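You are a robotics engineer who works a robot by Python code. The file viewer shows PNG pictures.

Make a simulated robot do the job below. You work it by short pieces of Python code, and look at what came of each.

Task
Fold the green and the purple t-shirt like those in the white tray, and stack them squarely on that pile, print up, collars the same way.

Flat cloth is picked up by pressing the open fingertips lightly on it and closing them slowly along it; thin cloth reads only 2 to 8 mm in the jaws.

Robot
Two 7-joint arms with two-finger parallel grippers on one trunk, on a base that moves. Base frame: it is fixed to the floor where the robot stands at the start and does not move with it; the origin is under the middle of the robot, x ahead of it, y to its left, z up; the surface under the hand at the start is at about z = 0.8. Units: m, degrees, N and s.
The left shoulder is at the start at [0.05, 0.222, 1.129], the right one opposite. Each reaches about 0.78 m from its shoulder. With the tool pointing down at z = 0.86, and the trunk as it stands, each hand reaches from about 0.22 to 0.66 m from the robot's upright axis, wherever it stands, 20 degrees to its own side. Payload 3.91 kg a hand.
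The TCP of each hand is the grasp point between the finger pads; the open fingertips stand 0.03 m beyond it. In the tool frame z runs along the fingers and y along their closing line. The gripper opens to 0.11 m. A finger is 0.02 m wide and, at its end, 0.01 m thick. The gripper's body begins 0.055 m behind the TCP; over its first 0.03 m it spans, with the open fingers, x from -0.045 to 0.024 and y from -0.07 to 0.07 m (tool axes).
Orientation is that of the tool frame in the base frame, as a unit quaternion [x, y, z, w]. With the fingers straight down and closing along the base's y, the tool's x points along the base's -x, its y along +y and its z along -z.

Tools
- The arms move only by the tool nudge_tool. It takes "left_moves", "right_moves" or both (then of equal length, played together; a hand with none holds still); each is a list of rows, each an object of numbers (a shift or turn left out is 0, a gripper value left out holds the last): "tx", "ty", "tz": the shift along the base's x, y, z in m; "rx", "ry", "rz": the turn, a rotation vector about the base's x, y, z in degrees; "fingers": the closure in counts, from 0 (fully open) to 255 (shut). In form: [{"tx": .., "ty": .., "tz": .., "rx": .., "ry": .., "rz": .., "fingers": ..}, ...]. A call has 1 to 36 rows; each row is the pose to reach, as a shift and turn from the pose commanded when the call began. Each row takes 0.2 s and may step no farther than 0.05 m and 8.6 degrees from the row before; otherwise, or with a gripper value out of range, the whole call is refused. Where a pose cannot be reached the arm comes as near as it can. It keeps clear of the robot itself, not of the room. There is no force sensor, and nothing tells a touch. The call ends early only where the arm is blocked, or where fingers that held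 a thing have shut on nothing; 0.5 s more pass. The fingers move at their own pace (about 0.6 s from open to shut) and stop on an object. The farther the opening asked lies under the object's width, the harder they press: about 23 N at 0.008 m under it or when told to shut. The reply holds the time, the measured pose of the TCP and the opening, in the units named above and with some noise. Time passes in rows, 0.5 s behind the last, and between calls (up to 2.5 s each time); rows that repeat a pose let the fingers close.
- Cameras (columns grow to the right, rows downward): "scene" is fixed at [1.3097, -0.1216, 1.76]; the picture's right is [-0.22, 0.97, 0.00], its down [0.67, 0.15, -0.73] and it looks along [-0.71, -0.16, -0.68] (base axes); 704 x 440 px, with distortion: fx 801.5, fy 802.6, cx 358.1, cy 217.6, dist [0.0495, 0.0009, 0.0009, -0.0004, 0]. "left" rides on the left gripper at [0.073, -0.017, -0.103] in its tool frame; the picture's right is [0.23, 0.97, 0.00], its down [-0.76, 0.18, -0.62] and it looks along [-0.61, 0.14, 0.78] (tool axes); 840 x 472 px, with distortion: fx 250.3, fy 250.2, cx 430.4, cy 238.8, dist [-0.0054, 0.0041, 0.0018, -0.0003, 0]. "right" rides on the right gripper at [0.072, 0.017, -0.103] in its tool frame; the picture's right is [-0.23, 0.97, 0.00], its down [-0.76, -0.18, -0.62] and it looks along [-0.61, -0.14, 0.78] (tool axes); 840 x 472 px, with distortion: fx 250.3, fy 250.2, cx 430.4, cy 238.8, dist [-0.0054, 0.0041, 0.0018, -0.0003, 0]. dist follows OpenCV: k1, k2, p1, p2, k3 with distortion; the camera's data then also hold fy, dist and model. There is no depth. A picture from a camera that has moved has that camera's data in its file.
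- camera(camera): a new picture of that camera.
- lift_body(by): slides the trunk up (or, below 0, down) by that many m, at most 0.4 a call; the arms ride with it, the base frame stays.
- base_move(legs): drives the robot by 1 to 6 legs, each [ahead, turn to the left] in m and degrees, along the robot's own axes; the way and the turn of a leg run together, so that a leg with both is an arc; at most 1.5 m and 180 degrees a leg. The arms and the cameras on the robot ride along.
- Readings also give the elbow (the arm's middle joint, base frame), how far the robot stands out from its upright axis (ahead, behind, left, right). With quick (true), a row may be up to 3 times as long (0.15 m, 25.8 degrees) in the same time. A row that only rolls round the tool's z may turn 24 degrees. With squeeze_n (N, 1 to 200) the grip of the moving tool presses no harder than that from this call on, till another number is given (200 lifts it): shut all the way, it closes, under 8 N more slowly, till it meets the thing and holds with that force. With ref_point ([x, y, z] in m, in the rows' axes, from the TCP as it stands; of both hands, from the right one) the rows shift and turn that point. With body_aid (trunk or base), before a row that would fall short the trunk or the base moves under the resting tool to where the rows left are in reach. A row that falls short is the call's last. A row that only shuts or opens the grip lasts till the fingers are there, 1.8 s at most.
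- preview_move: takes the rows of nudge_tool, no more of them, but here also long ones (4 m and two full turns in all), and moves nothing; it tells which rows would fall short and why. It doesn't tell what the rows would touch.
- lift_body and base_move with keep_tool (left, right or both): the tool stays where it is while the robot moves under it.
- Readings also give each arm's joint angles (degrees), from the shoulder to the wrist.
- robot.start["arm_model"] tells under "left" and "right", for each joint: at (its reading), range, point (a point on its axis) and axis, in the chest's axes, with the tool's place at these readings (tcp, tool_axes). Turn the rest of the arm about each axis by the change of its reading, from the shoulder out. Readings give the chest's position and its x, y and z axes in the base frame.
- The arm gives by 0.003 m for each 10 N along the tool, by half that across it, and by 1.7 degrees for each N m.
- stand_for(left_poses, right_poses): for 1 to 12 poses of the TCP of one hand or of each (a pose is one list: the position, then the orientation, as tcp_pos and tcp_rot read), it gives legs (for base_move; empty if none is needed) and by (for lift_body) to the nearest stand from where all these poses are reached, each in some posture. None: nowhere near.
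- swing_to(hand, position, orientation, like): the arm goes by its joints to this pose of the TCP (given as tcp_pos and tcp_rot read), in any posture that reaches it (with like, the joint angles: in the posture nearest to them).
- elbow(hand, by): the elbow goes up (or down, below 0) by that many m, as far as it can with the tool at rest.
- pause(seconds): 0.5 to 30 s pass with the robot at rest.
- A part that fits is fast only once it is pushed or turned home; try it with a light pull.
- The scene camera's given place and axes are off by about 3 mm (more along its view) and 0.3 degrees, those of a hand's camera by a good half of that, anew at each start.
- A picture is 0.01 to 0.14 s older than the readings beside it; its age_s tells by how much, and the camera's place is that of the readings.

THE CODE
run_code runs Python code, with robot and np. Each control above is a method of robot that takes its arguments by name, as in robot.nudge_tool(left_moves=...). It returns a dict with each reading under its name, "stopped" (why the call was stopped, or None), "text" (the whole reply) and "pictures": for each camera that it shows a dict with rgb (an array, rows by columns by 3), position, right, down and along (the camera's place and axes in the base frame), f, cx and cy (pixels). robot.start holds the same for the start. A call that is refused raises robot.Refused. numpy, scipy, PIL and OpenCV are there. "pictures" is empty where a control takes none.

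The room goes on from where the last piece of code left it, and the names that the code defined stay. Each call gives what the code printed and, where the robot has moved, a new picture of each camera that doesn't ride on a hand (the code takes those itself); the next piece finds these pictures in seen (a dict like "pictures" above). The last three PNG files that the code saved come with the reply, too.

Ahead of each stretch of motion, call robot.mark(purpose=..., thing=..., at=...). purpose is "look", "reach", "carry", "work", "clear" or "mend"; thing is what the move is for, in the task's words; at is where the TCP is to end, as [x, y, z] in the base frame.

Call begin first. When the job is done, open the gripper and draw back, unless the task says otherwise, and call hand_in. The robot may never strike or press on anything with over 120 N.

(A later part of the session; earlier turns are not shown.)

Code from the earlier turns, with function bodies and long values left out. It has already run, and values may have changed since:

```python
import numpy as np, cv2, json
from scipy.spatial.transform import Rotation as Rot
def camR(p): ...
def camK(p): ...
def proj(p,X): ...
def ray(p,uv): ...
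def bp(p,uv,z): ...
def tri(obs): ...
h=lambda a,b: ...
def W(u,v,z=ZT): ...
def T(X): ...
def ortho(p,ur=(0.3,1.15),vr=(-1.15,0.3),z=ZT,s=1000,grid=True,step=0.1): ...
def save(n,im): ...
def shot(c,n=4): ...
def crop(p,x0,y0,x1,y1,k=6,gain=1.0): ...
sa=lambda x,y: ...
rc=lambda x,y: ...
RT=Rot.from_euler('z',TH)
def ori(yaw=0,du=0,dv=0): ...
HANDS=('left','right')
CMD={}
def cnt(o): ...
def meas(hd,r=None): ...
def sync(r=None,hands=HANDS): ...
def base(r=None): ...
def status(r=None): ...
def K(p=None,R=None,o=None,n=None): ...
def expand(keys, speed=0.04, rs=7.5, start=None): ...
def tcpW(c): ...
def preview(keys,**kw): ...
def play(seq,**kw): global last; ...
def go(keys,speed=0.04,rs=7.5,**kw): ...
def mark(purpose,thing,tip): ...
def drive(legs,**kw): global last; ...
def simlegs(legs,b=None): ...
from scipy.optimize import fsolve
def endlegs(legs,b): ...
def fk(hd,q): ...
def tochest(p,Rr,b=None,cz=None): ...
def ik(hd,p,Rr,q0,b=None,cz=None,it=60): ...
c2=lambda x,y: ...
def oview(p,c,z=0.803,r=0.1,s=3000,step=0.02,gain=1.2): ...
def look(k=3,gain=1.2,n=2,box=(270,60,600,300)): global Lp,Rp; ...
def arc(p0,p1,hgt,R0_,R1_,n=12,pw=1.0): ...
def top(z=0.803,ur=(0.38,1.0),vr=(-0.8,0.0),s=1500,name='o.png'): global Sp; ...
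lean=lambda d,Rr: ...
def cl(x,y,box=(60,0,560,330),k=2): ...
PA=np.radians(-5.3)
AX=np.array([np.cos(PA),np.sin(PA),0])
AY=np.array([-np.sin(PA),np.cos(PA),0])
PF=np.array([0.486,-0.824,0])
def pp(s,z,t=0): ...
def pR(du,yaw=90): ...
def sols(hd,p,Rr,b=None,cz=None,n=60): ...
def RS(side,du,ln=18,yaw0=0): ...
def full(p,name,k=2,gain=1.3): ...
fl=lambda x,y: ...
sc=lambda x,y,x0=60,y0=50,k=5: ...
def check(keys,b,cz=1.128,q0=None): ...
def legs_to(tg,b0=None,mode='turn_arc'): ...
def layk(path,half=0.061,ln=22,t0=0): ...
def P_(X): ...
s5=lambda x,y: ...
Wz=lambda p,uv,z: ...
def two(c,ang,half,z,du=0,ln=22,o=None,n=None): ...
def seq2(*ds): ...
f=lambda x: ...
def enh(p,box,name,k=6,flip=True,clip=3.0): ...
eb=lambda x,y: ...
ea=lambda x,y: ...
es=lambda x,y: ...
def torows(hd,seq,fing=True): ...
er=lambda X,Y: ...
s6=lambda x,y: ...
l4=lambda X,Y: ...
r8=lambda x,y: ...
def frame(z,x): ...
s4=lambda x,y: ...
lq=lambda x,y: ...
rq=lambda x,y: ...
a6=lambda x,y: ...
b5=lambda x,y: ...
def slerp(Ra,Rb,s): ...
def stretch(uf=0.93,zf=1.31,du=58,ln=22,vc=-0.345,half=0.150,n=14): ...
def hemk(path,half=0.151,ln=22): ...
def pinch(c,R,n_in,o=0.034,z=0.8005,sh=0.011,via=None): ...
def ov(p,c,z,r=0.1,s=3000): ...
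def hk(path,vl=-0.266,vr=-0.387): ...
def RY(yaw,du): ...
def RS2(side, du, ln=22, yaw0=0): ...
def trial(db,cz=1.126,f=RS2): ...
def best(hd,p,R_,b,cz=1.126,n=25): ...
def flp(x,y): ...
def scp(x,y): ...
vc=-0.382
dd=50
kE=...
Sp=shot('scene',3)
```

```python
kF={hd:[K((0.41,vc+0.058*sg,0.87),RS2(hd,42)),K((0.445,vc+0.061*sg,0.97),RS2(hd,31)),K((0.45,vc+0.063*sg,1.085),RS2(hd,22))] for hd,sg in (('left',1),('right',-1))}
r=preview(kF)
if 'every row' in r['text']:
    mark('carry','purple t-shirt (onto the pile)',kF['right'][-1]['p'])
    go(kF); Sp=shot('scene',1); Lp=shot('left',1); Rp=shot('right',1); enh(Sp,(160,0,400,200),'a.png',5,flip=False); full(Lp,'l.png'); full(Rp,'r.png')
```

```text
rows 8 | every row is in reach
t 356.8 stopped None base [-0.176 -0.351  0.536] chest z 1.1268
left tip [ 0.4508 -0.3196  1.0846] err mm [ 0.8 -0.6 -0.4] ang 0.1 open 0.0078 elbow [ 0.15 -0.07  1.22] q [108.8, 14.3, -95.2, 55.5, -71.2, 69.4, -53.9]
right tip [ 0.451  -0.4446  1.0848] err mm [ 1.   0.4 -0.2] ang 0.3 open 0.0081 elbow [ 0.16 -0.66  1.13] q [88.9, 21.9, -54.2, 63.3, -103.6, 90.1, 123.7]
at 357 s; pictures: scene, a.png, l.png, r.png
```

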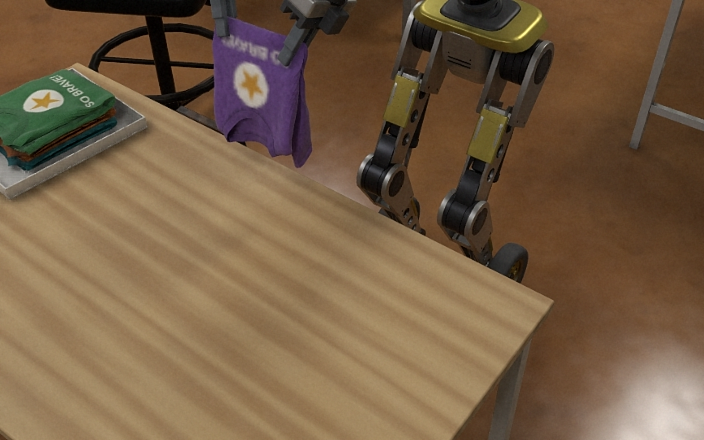

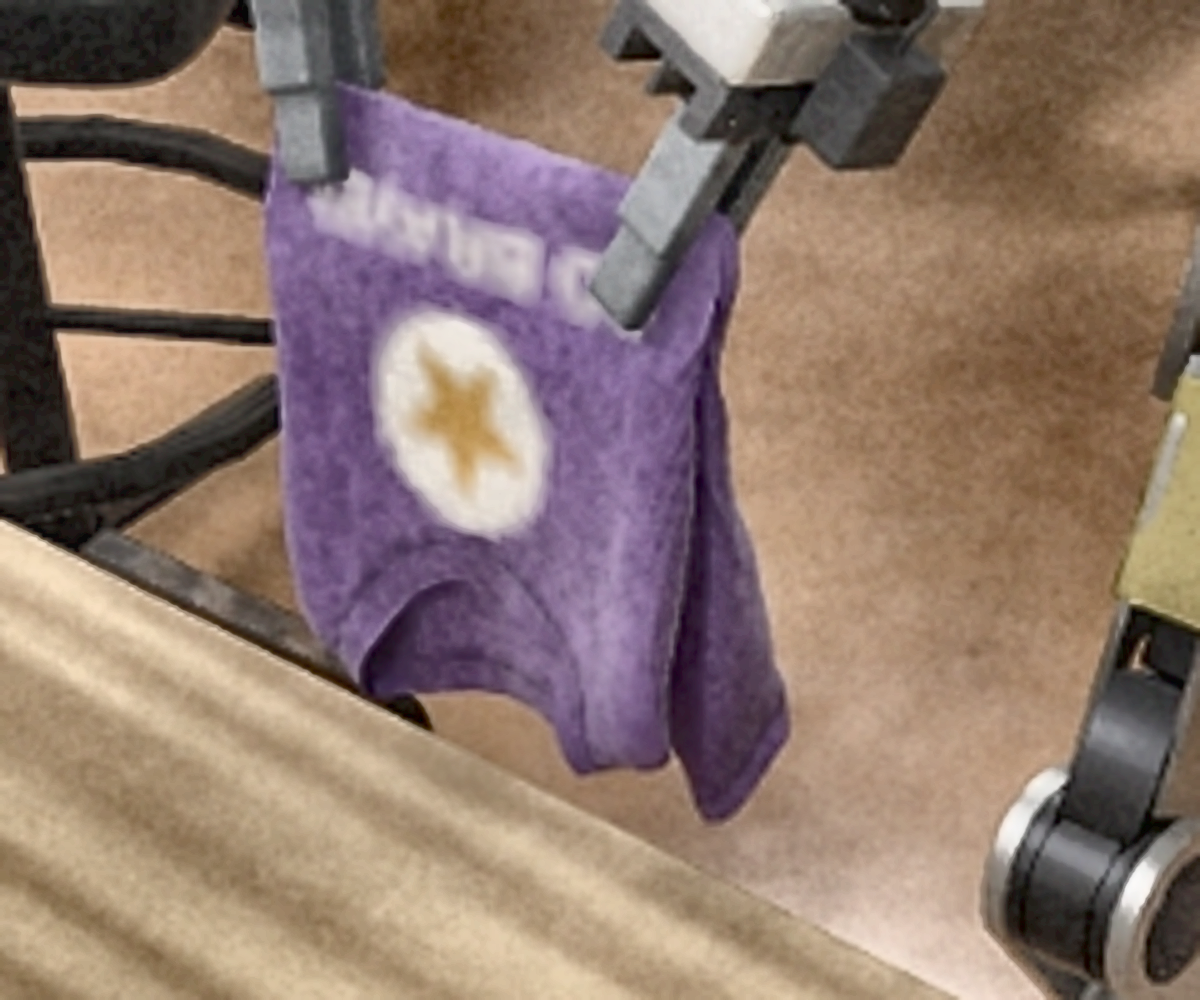

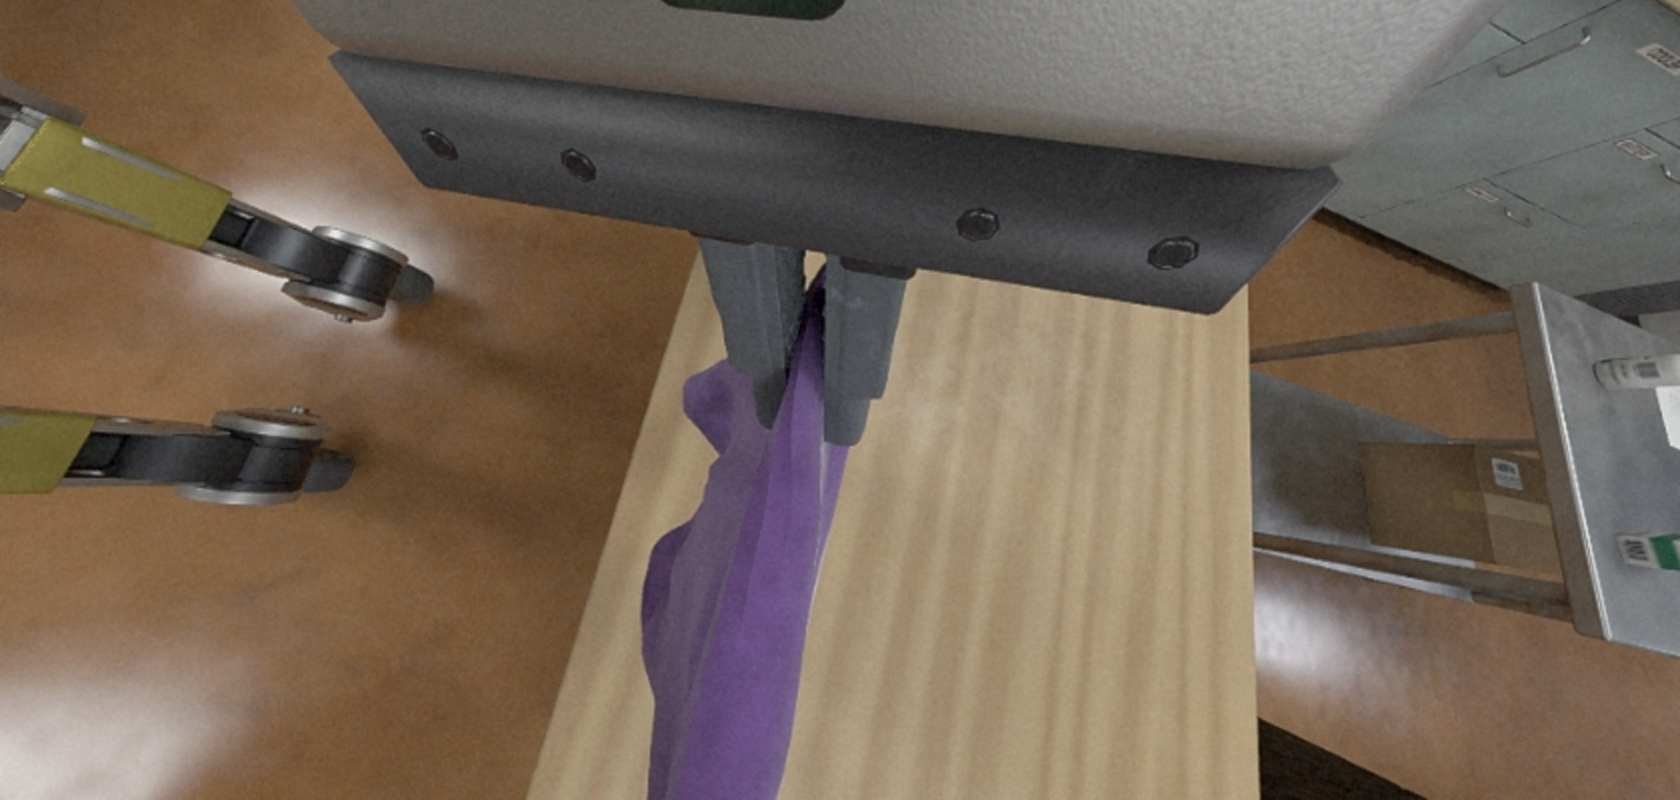

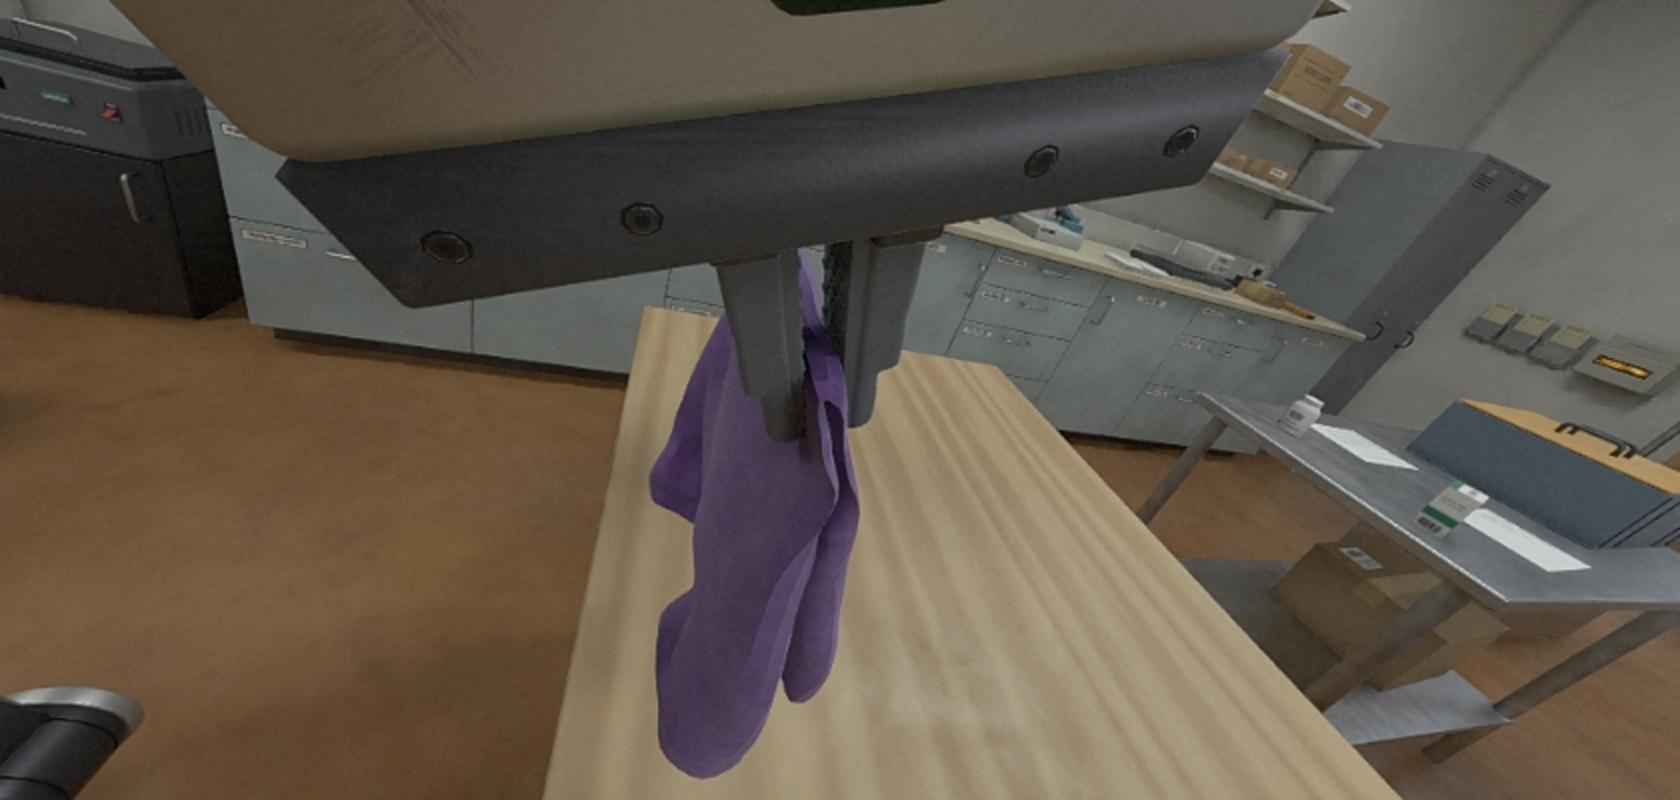

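```python
Sp=shot('scene',4); Lp=shot('left',2); Rp=shot('right',2)
enh(Sp,(190,0,340,190),'a.png',6,flip=False); enh(Lp,(400,0,560,260),'b.png',4); enh(Rp,(380,0,540,280),'c.png',4)
def s5(x,y): return (160+x/5,y/5)
X,e=tri([(Sp,s5(788,715)),(Lp,flp(683,400)),(Rp,flp(650,490))]); print('left flare',T(X).round(3),np.round(e,4))
def onplane(p,uv,u):
    d=T(ray(p,uv)[0]); o=T(p['position']); return o+d*(u-o[0])/d[0]
for nme,a in [('star',(465,418)),('collar L',(580,772)),('shoulder L',(665,765)),('collar R',(372,693)),('hem L',(715,820)),('fold L',(728,218)),('fold mid',(500,140)),('edge R',(268,215))]:
    print(nme,[onplane(Sp,s5(*a),u).round(3) for u in (0.42,0.44,0.46)])
```

```text
left flare [ 0.412 -0.308  0.904] [0.0115 0.0079 0.0058]
star [array([ 0.42 , -0.426,  0.984]), array([ 0.44 , -0.406,  1.003]), array([ 0.46 , -0.386,  1.022])]
collar L [array([ 0.42 , -0.387,  0.848]), array([ 0.44 , -0.367,  0.87 ]), array([ 0.46 , -0.348,  0.892])]
shoulder L [array([ 0.42 , -0.345,  0.871]), array([ 0.44 , -0.326,  0.893]), array([ 0.46 , -0.308,  0.914])]
collar R [array([ 0.42 , -0.491,  0.836]), array([ 0.44 , -0.469,  0.858]), array([ 0.46 , -0.447,  0.88 ])]
hem L [array([ 0.42 , -0.323,  0.857]), array([ 0.44 , -0.305,  0.879]), array([ 0.46 , -0.287,  0.9  ])]
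fold L [array([ 0.42 , -0.302,  1.107]), array([ 0.44 , -0.285,  1.123]), array([ 0.46 , -0.267,  1.138])]
fold mid [array([ 0.42 , -0.397,  1.101]), array([ 0.44 , -0.377,  1.117]), array([ 0.46 , -0.358,  1.133])]
edge R [array([ 0.42 , -0.511,  1.033]), array([ 0.44 , -0.489,  1.05 ]), array([ 0.46 , -0.467,  1.068])]
at 359 s; pictures: a.png, b.png, c.png
```

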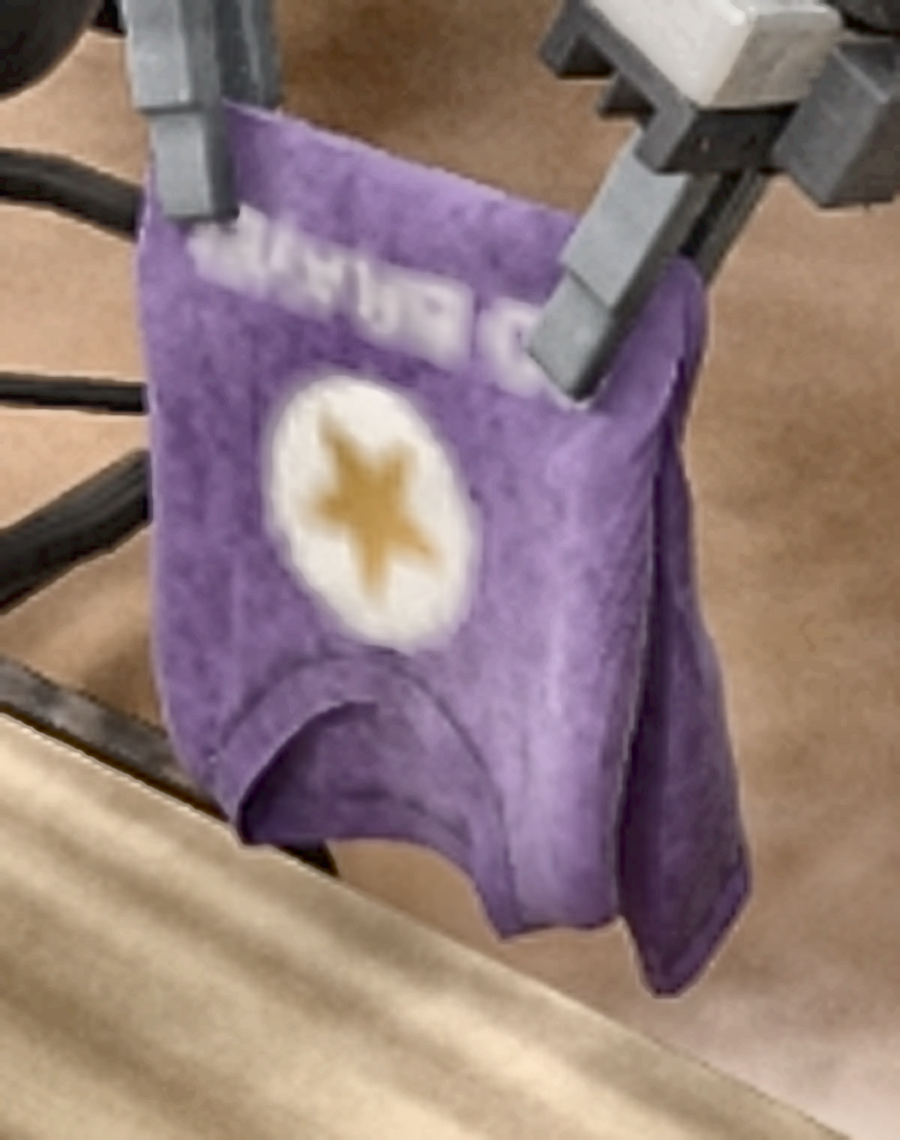

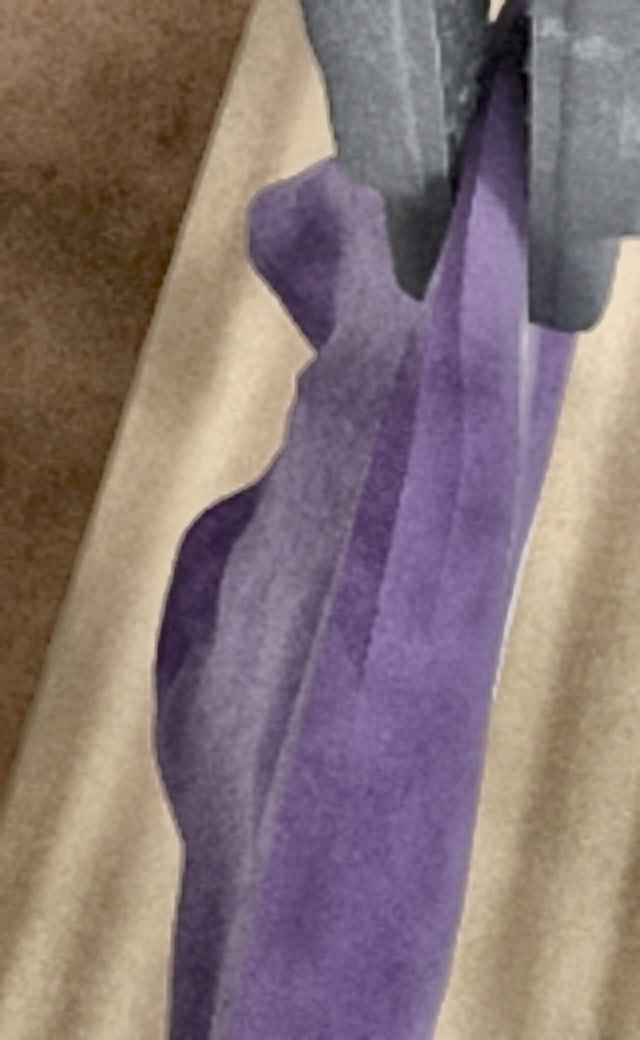

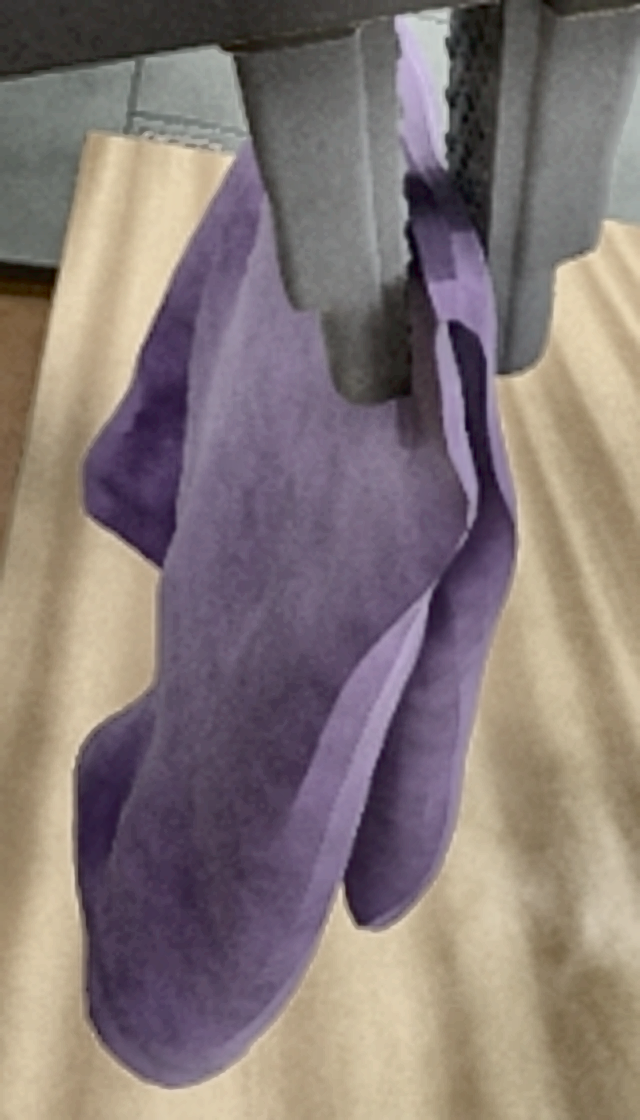

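```python
def layk2(path,half=0.063,ln=22,t0=0,ang=0):
    a=PA+np.radians(ang); ay=np.array([-np.sin(a),np.cos(a),0])
    return {hd:[K(pp(q[0],q[1],t0)+ay*half*sg,RS2(hd,q[2],ln,np.degrees(a)),q[3] if len(q)>3 else None,q[4] if len(q)>4 else None) for q in path] for hd,sg in (('left',1),('right',-1))}
bt=np.array([0.158,-0.61,-25.]); b0=base()
def carryback(k,bt,b0):
    Rz=Rot.from_euler('z',b0[2]-bt[2],degrees=True)
    return K(Rz.apply(k['p']-[bt[0],bt[1],0])+[b0[0],b0[1],0],Rz*k['R'])
path=[(0.255,1.12,24),(0.25,1.058,26),(0.205,1.037,31),(0.14,1.002,38),(0.085,0.954,44),(0.05,0.915,48),(0.034,0.894,50)]
kL=layk2(path)
kP={hd:[carryback(k,bt,b0) for k in kL[hd]] for hd in kL}
print({hd:kP[hd][0]['p'].round(3) for hd in kP})
r=preview(kP)
f=lambda x:[[x[0],x[1]],[x[0],bt[2]-b0[2]-x[1]]]
x=fsolve(lambda x:endlegs(f(x),b0)[:2]-bt[:2],[0.22,-55]); legs=[[round(float(a),4),round(float(b),2)] for a,b in f(x)]; print(legs); simlegs(legs)
im=ortho(Sp,(0.44,0.76),(-0.98,-0.68),0.868,3000,step=0.02)
for s_,t_ in [(0,0.088),(0.217,0.088),(0.217,-0.088),(0,-0.088),(0.1,0)]:
    q=pp(s_,0,t_); cv2.circle(im,(int((-0.68-q[1])*3000),int((0.76-q[0])*3000)),5,(255,0,0),-1)
save('o.png',im)
```

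```text
{'left': array([ 0.43 , -0.256,  1.12 ]), 'right': array([ 0.474, -0.374,  1.12 ])}
rows 14 | every row is in reach
[[0.22, -63.67], [0.22, 38.13]]
0.003 -0.46 -63.1
0.158 -0.61 -25.0
at 359 s; pictures: scene, o.png
```

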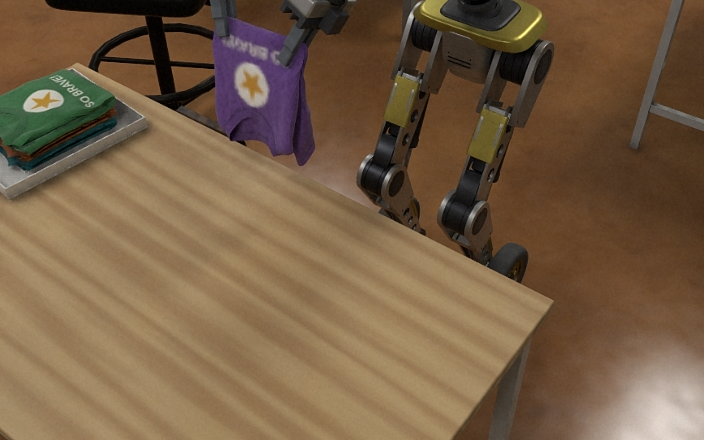

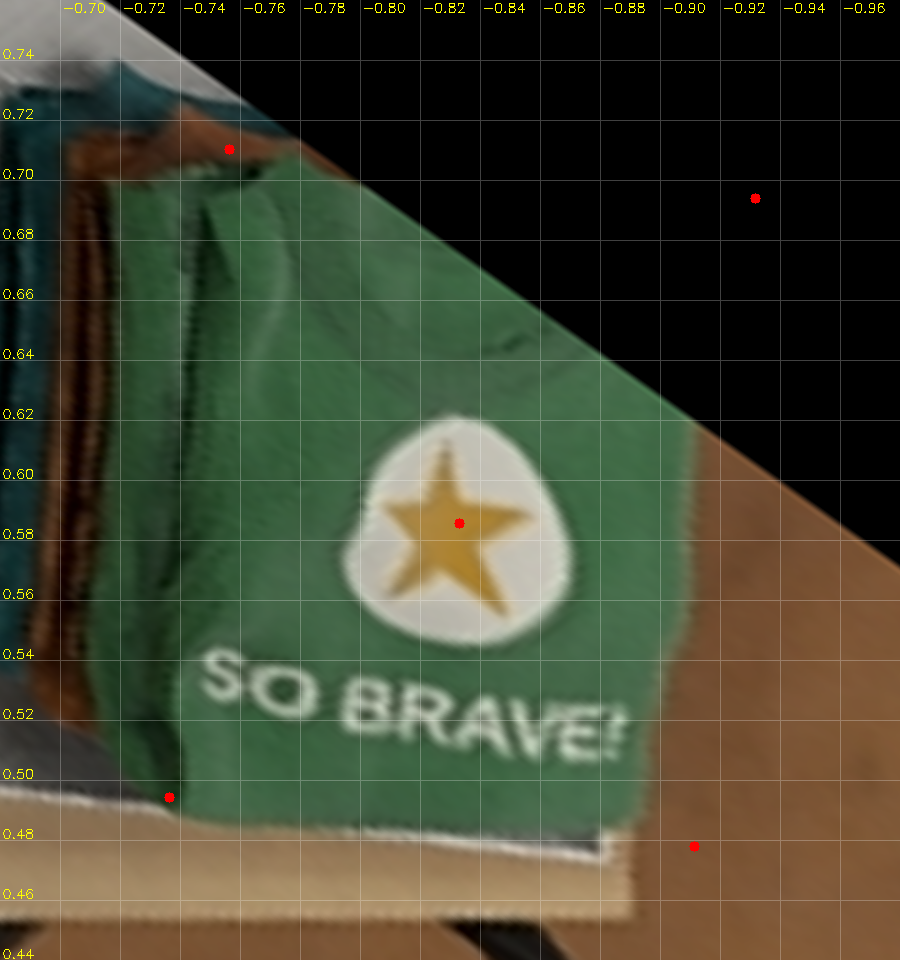

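```python
legs=legs_to(bt); print(legs); simlegs(legs)
mark('carry','purple t-shirt (onto the pile)',kL['right'][0]['p'])
go({hd:kP[hd][:1] for hd in kP},speed=0.03)
drive(legs)
Sp=shot('scene',2); Lp=shot('left',2); Rp=shot('right',2); full(Lp,'l.png'); full(Rp,'r.png')
for hd in HANDS: print(hd,P_(RT.apply(CMD[hd]['p'])).round(3))
```

```text
[[0.0, -51.12], [0.4257, 25.58]]
-0.176 -0.351 -50.6
0.158 -0.61 -25.0
t 360.8 stopped None base [-0.176 -0.351  0.536] chest z 1.1268
left tip [ 0.4317 -0.2563  1.1192] err mm [ 1.6 -0.6 -0.8] ang 0.6 open 0.0077 elbow [ 0.12 -0.02  1.25] q [117.6, 24.5, -100.4, 71.9, -78.2, 69.7, -27.3]
right tip [ 0.4747 -0.3731  1.1192] err mm [ 1.1  0.8 -0.8] ang 0.3 open 0.008 elbow [ 0.17 -0.55  1.2 ] q [102.3, -0.5, -53.5, 19.3, -98.2, 90.0, 87.8]
t 366.0 stopped None base [  0.158  -0.611 -25.164] chest z 1.1269
left tip [ 0.7441 -0.7951  1.1184] err mm [0. 0. 0.] ang 0.0 open 0.0077 elbow [ 0.57 -0.44  1.26] q [118.4, 24.7, -101.9, 72.6, -77.5, 68.3, -27.0]
right tip [ 0.7313 -0.9191  1.1187] err mm [0. 0. 0.] ang 0.0 open 0.008 elbow [ 0.38 -0.94  1.2 ] q [102.6, -0.8, -53.7, 18.3, -98.2, 90.1, 87.4]
left [0.254 0.053 1.118]
right [ 0.253 -0.072  1.119]
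at 367 s; pictures: scene, l.png, r.png
```

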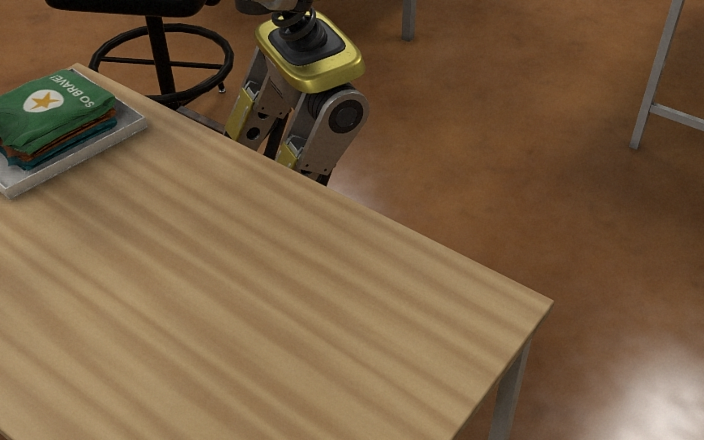

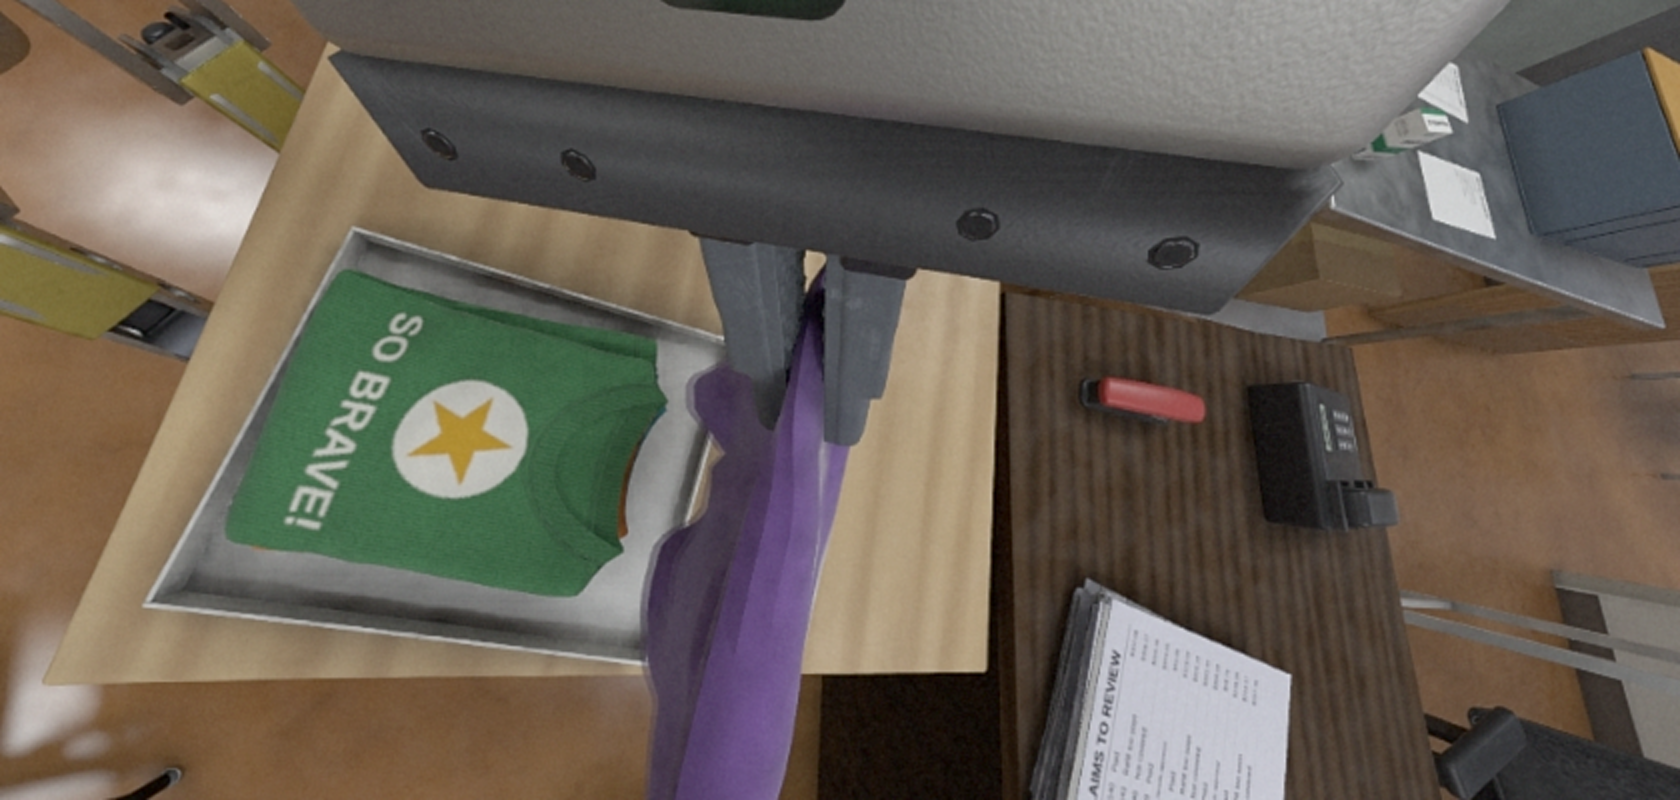

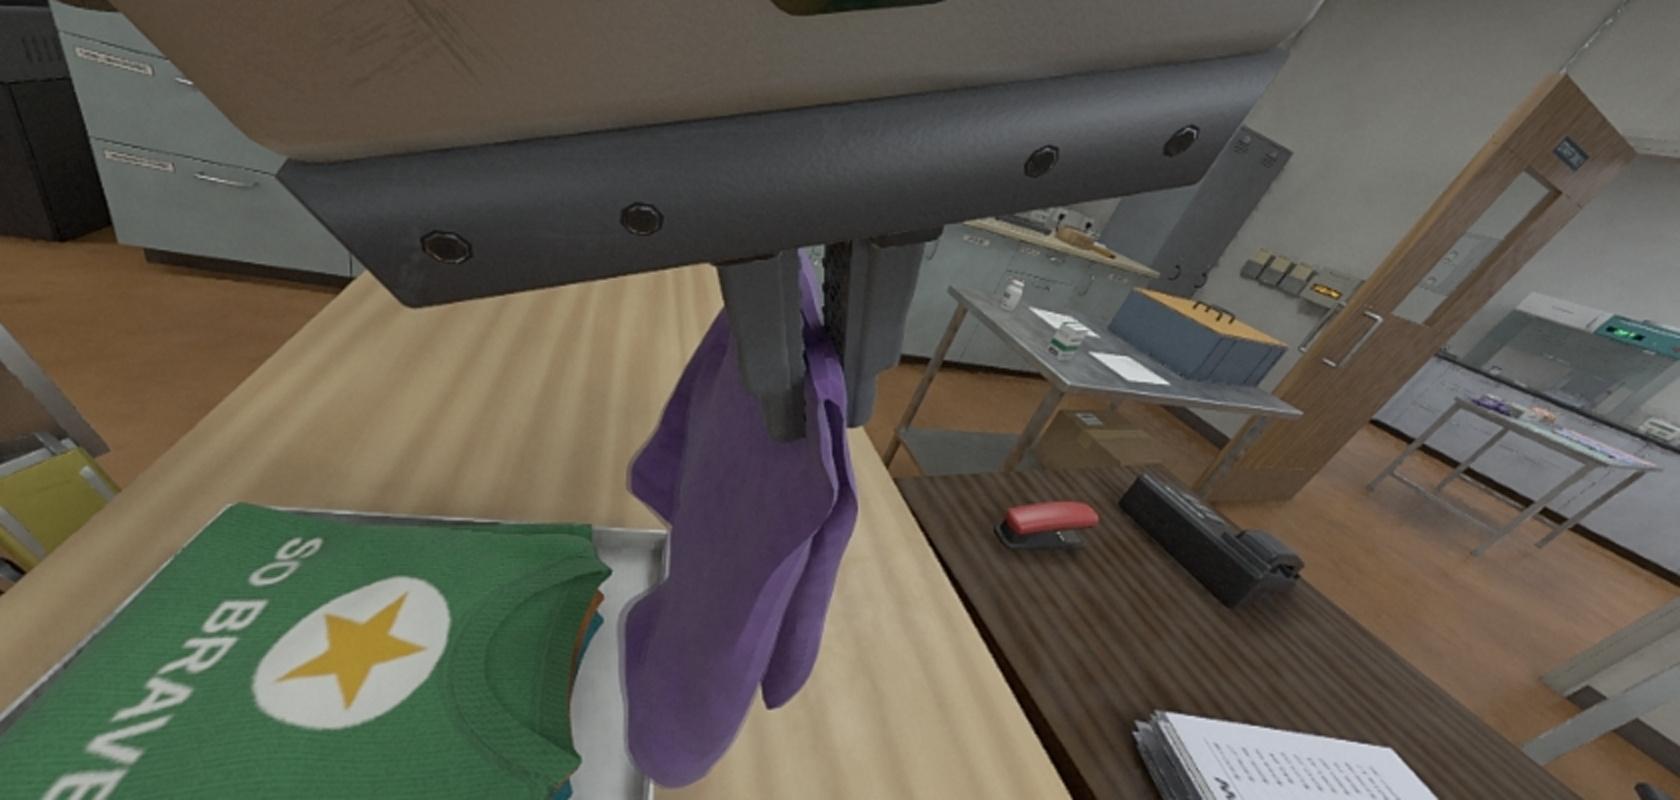

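```python
def portho(p,z,sr=(-0.04,0.27),tr=(-0.13,0.13),s=2500):
    ss=np.arange(sr[1],sr[0],-1/s); ts=np.arange(tr[1],tr[0],-1/s); tt,S=np.meshgrid(ts,ss)
    X=PF+S[...,None]*AX+tt[...,None]*AY+np.array([0,0,z]); X=RT.apply(X.reshape(-1,3)).reshape(X.shape)
    uv=proj(p,X).astype(np.float32); im=cv2.remap(p['rgb'],uv[...,0],uv[...,1],cv2.INTER_CUBIC)
    im=(255*(im/255.)**(1/1.25)).astype(np.uint8); ov_=im.copy()
    px=lambda s_,t_:(int(round((tr[1]-t_)*s)),int(round((sr[1]-s_)*s)))
    for a in np.arange(-0.04,0.27,0.02): cv2.line(ov_,px(a,tr[1]),px(a,tr[0]),(255,255,255),1)
    for a in np.arange(-0.12,0.13,0.02): cv2.line(ov_,px(sr[0],a),px(sr[1],a),(255,255,255),1)
    im=cv2.addWeighted(im,0.82,ov_,0.18,0)
    for a in np.arange(-0.02,0.27,0.04): cv2.putText(im,f'{a:.2f}',(2,px(a,0)[1]-2),0,0.45,(255,255,0),1)
    for a in np.arange(-0.12,0.13,0.04): cv2.putText(im,f'{a:.2f}',(px(0,a)[0]+2,12),0,0.45,(255,255,0),1)
    cv2.rectangle(im,px(0.217,0.088),px(0,-0.088),(255,60,60),1)
    return im
Sp=shot('scene',4); Lp=shot('left',3); Rp=shot('right',3)
save('c.png',np.hstack([portho(p,0.866) for p in (Lp,Rp,Sp)]))
for p in (Lp,Rp,Sp): print(P_(p['position']).round(3))
```

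```text
[0.209 0.036 1.263]
[ 0.198 -0.189  1.201]
[0.643 1.307 1.76 ]
at 368 s; pictures: c.png
```

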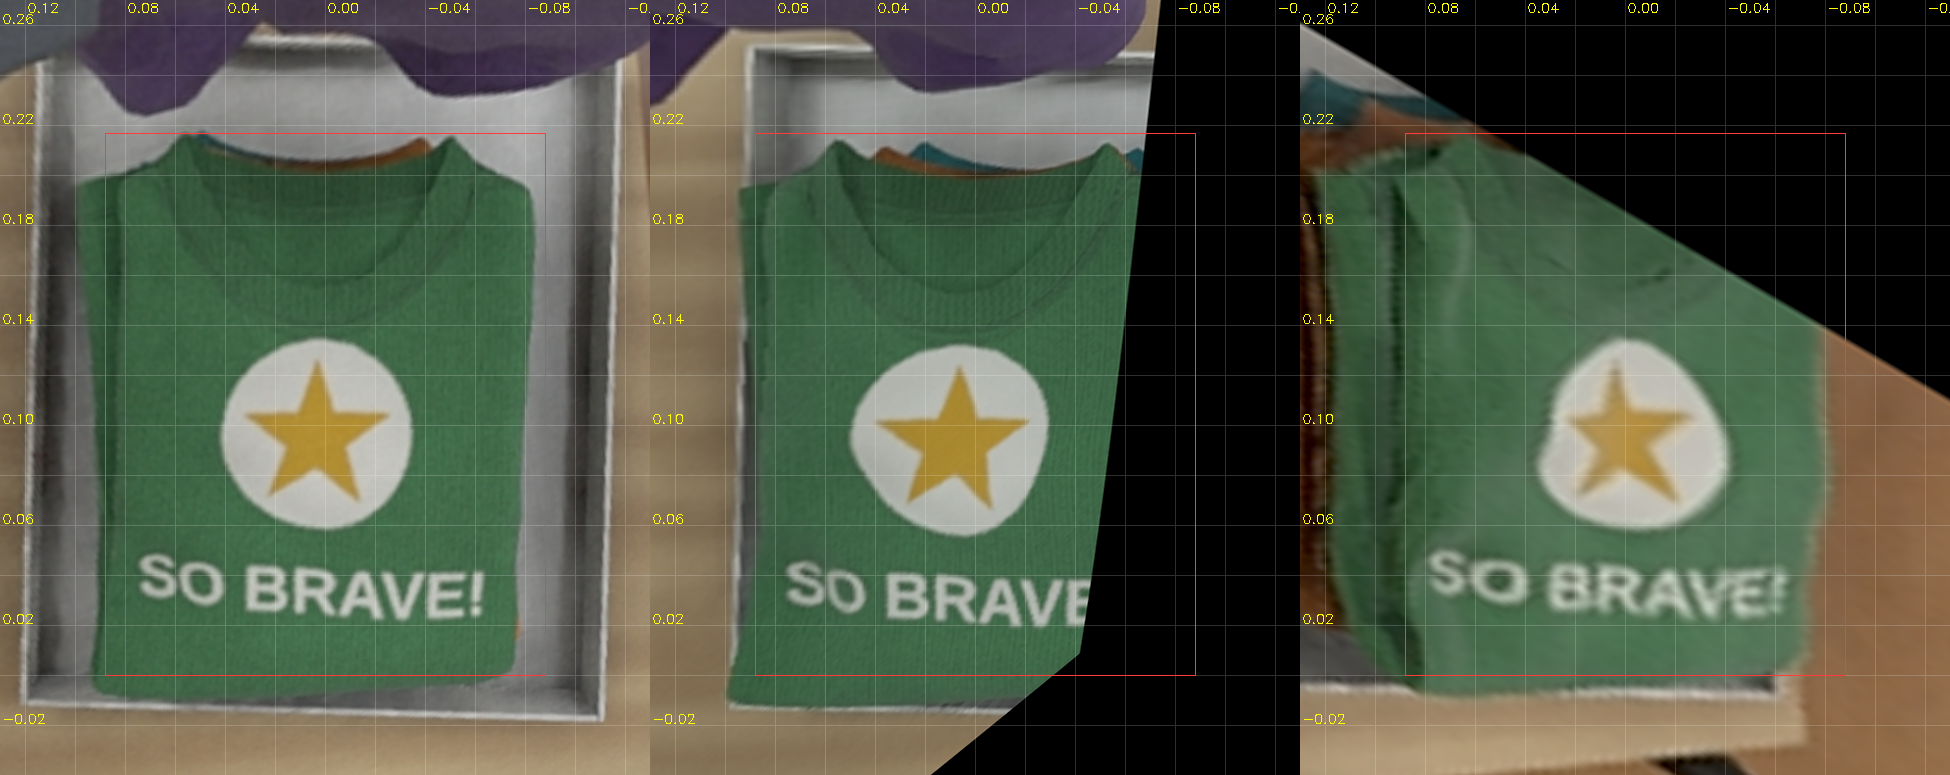

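```python
path=[(0.255,1.09,25),(0.25,1.06,26),(0.205,1.040,31),(0.14,1.005,38),(0.085,0.958,44),(0.05,0.920,48),(0.032,0.899,50)]
kL=layk2(path,t0=0.002)
r=preview(kL)
if 'every row' in r['text']:
    mark('carry','purple t-shirt (onto the pile)',kL['right'][-1]['p'])
    go({hd:kL[hd][:4] for hd in kL},speed=0.025)
    Sp=shot('scene',3); Lp=shot('left',2); Rp=shot('right',2); full(Lp,'l.png'); full(Rp,'r.png'); enh(Sp,(0,0,170,210),'a.png',5,flip=False)
```

```text
rows 11 | every row is in reach
t 370.8 stopped None base [  0.158  -0.611 -25.164] chest z 1.1268
left tip [ 0.6316 -0.7726  1.0056] err mm [ 0.2 -0.4  0.6] ang 0.2 open 0.0076 elbow [ 0.57 -0.41  1.25] q [118.8, 30.8, -113.1, 118.9, -116.6, 61.4, 21.2]
right tip [ 0.6194 -0.8971  1.0048] err mm [-0.3  0.6 -0.2] ang 0.2 open 0.008 elbow [ 0.25 -1.08  1.04] q [67.7, 36.6, -52.4, 101.0, -105.9, 72.8, 117.3]
at 371 s; pictures: scene, l.png, r.png, a.png
```

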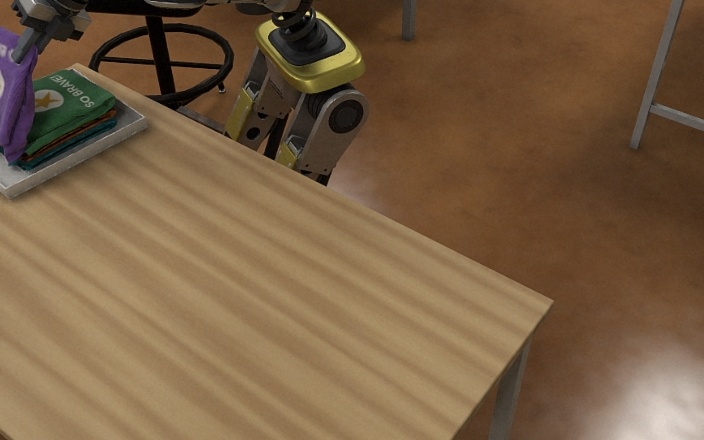

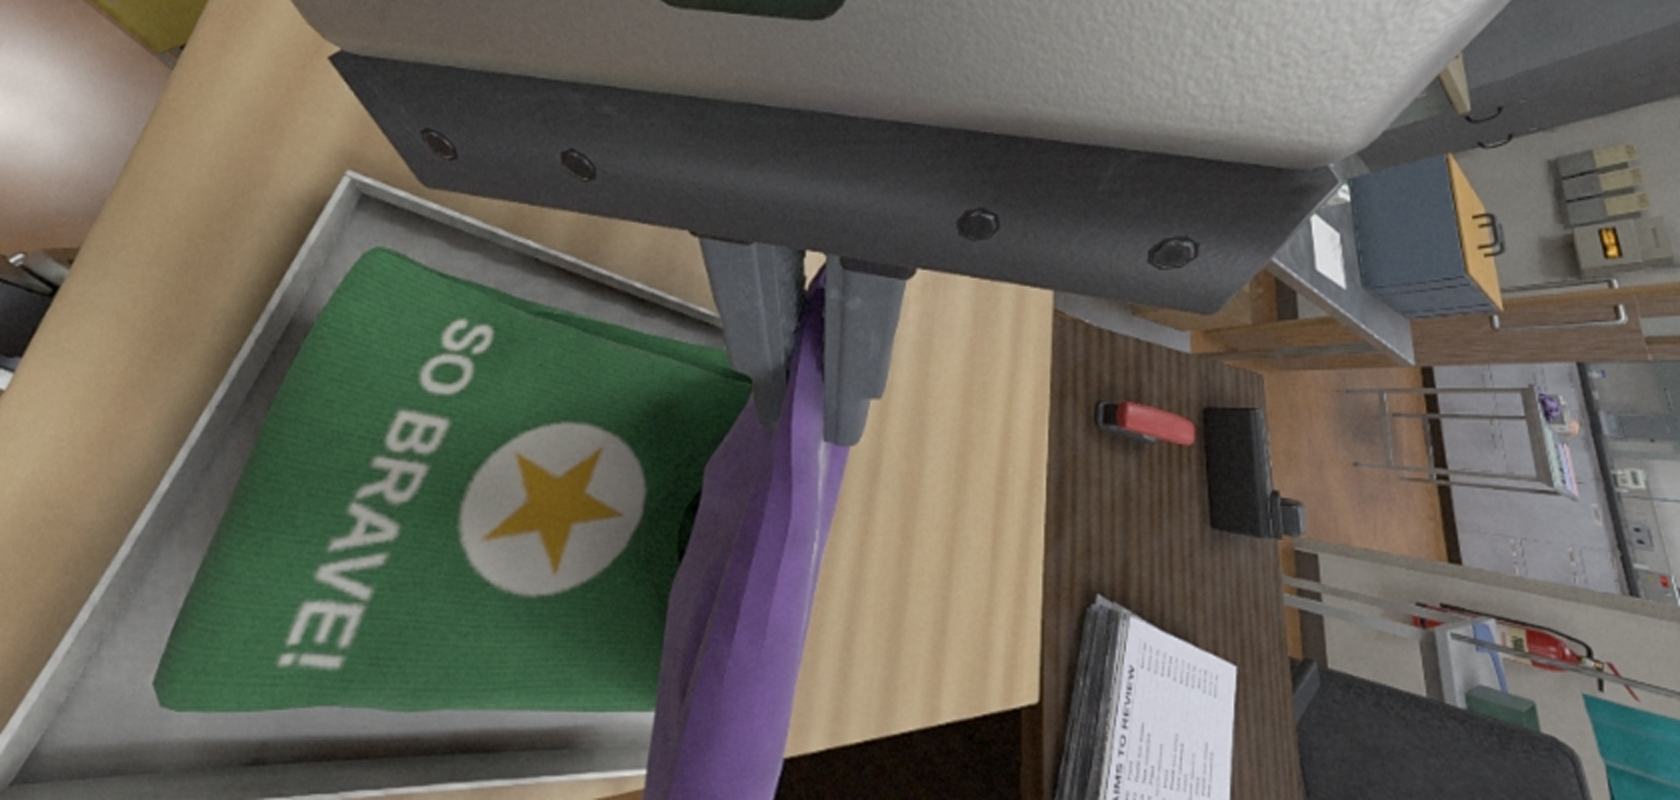

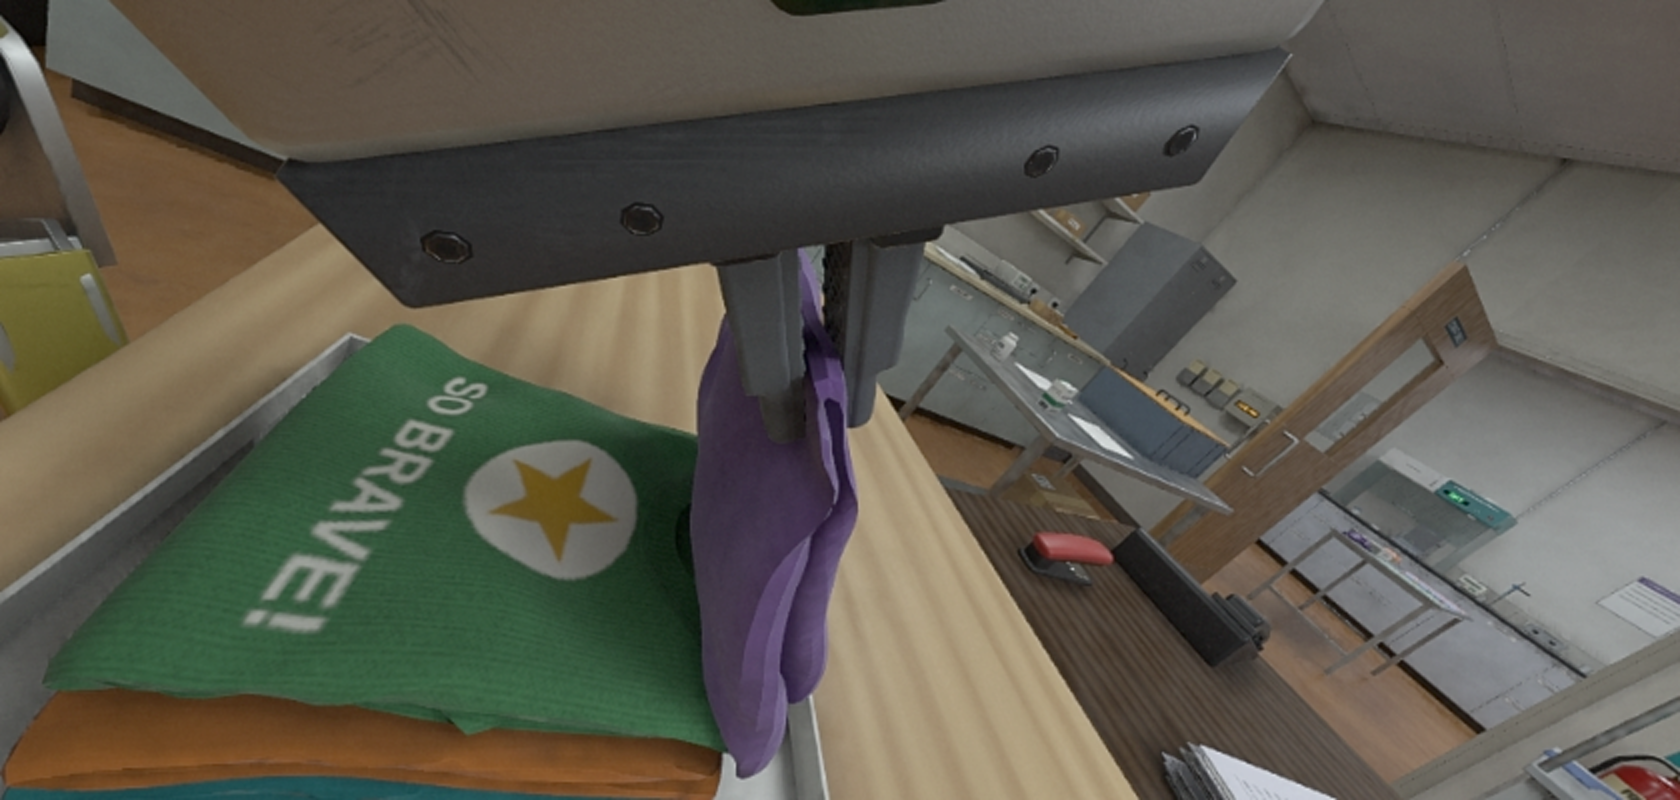

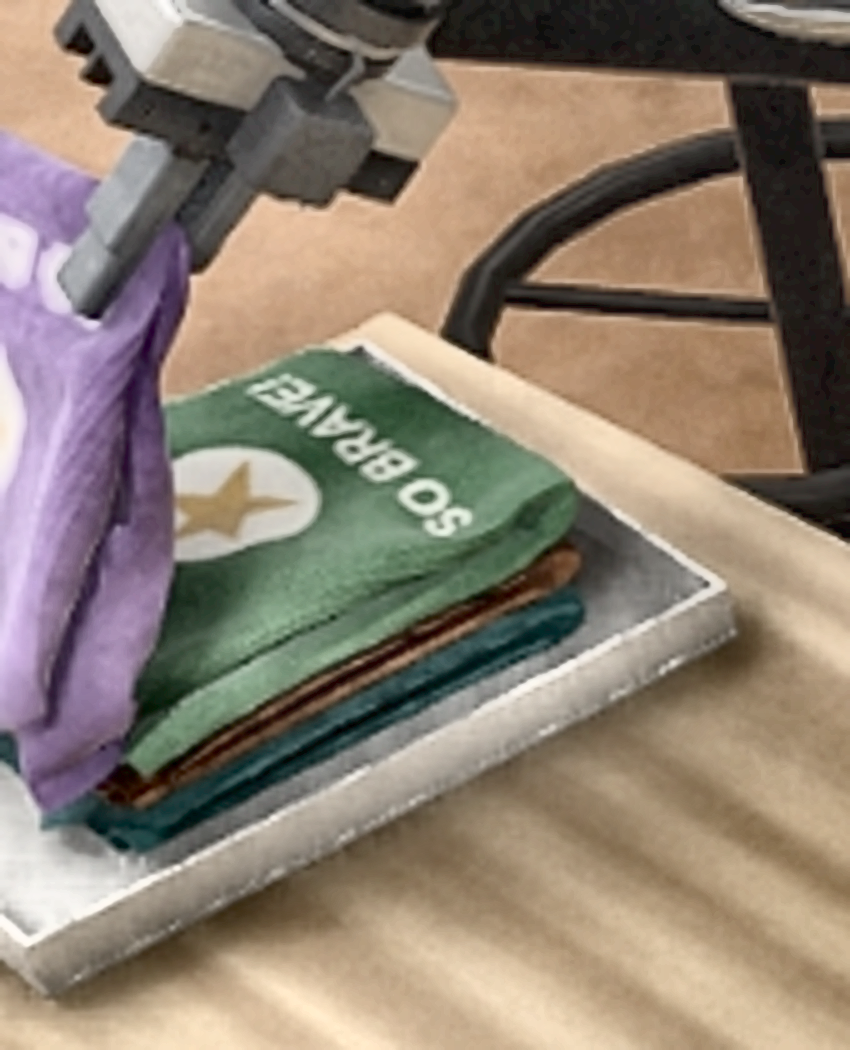

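```python
kL=layk2([(0.09,0.975,44),(0.052,0.932,48),(0.032,0.901,50)],t0=0.002)
r=preview(kL)
if 'every row' in r['text']:
    go(kL,speed=0.025)
    Sp=shot('scene',4); Lp=shot('left',2); Rp=shot('right',2); full(Lp,'l.png'); full(Rp,'r.png'); enh(Sp,(0,20,170,210),'a.png',5,flip=False)
```

```text
rows 5 | every row is in reach
t 373.1 stopped None base [  0.158  -0.611 -25.164] chest z 1.1277
left tip [ 0.5235 -0.7628  0.9013] err mm [-0.4 -0.6  0.3] ang 0.1 open 0.0076 elbow [ 0.57 -0.52  1.19] q [103.6, 9.5, -123.4, 134.0, -148.6, 89.3, 57.4]
right tip [ 0.5118 -0.887   0.9013] err mm [-0.5  0.7  0.3] ang 0.2 open 0.008 elbow [ 0.1 -1.1  1. ] q [36.6, 58.9, -51.3, 129.6, -128.8, 45.9, 124.4]
at 373 s; pictures: scene, l.png, r.png, a.png
```

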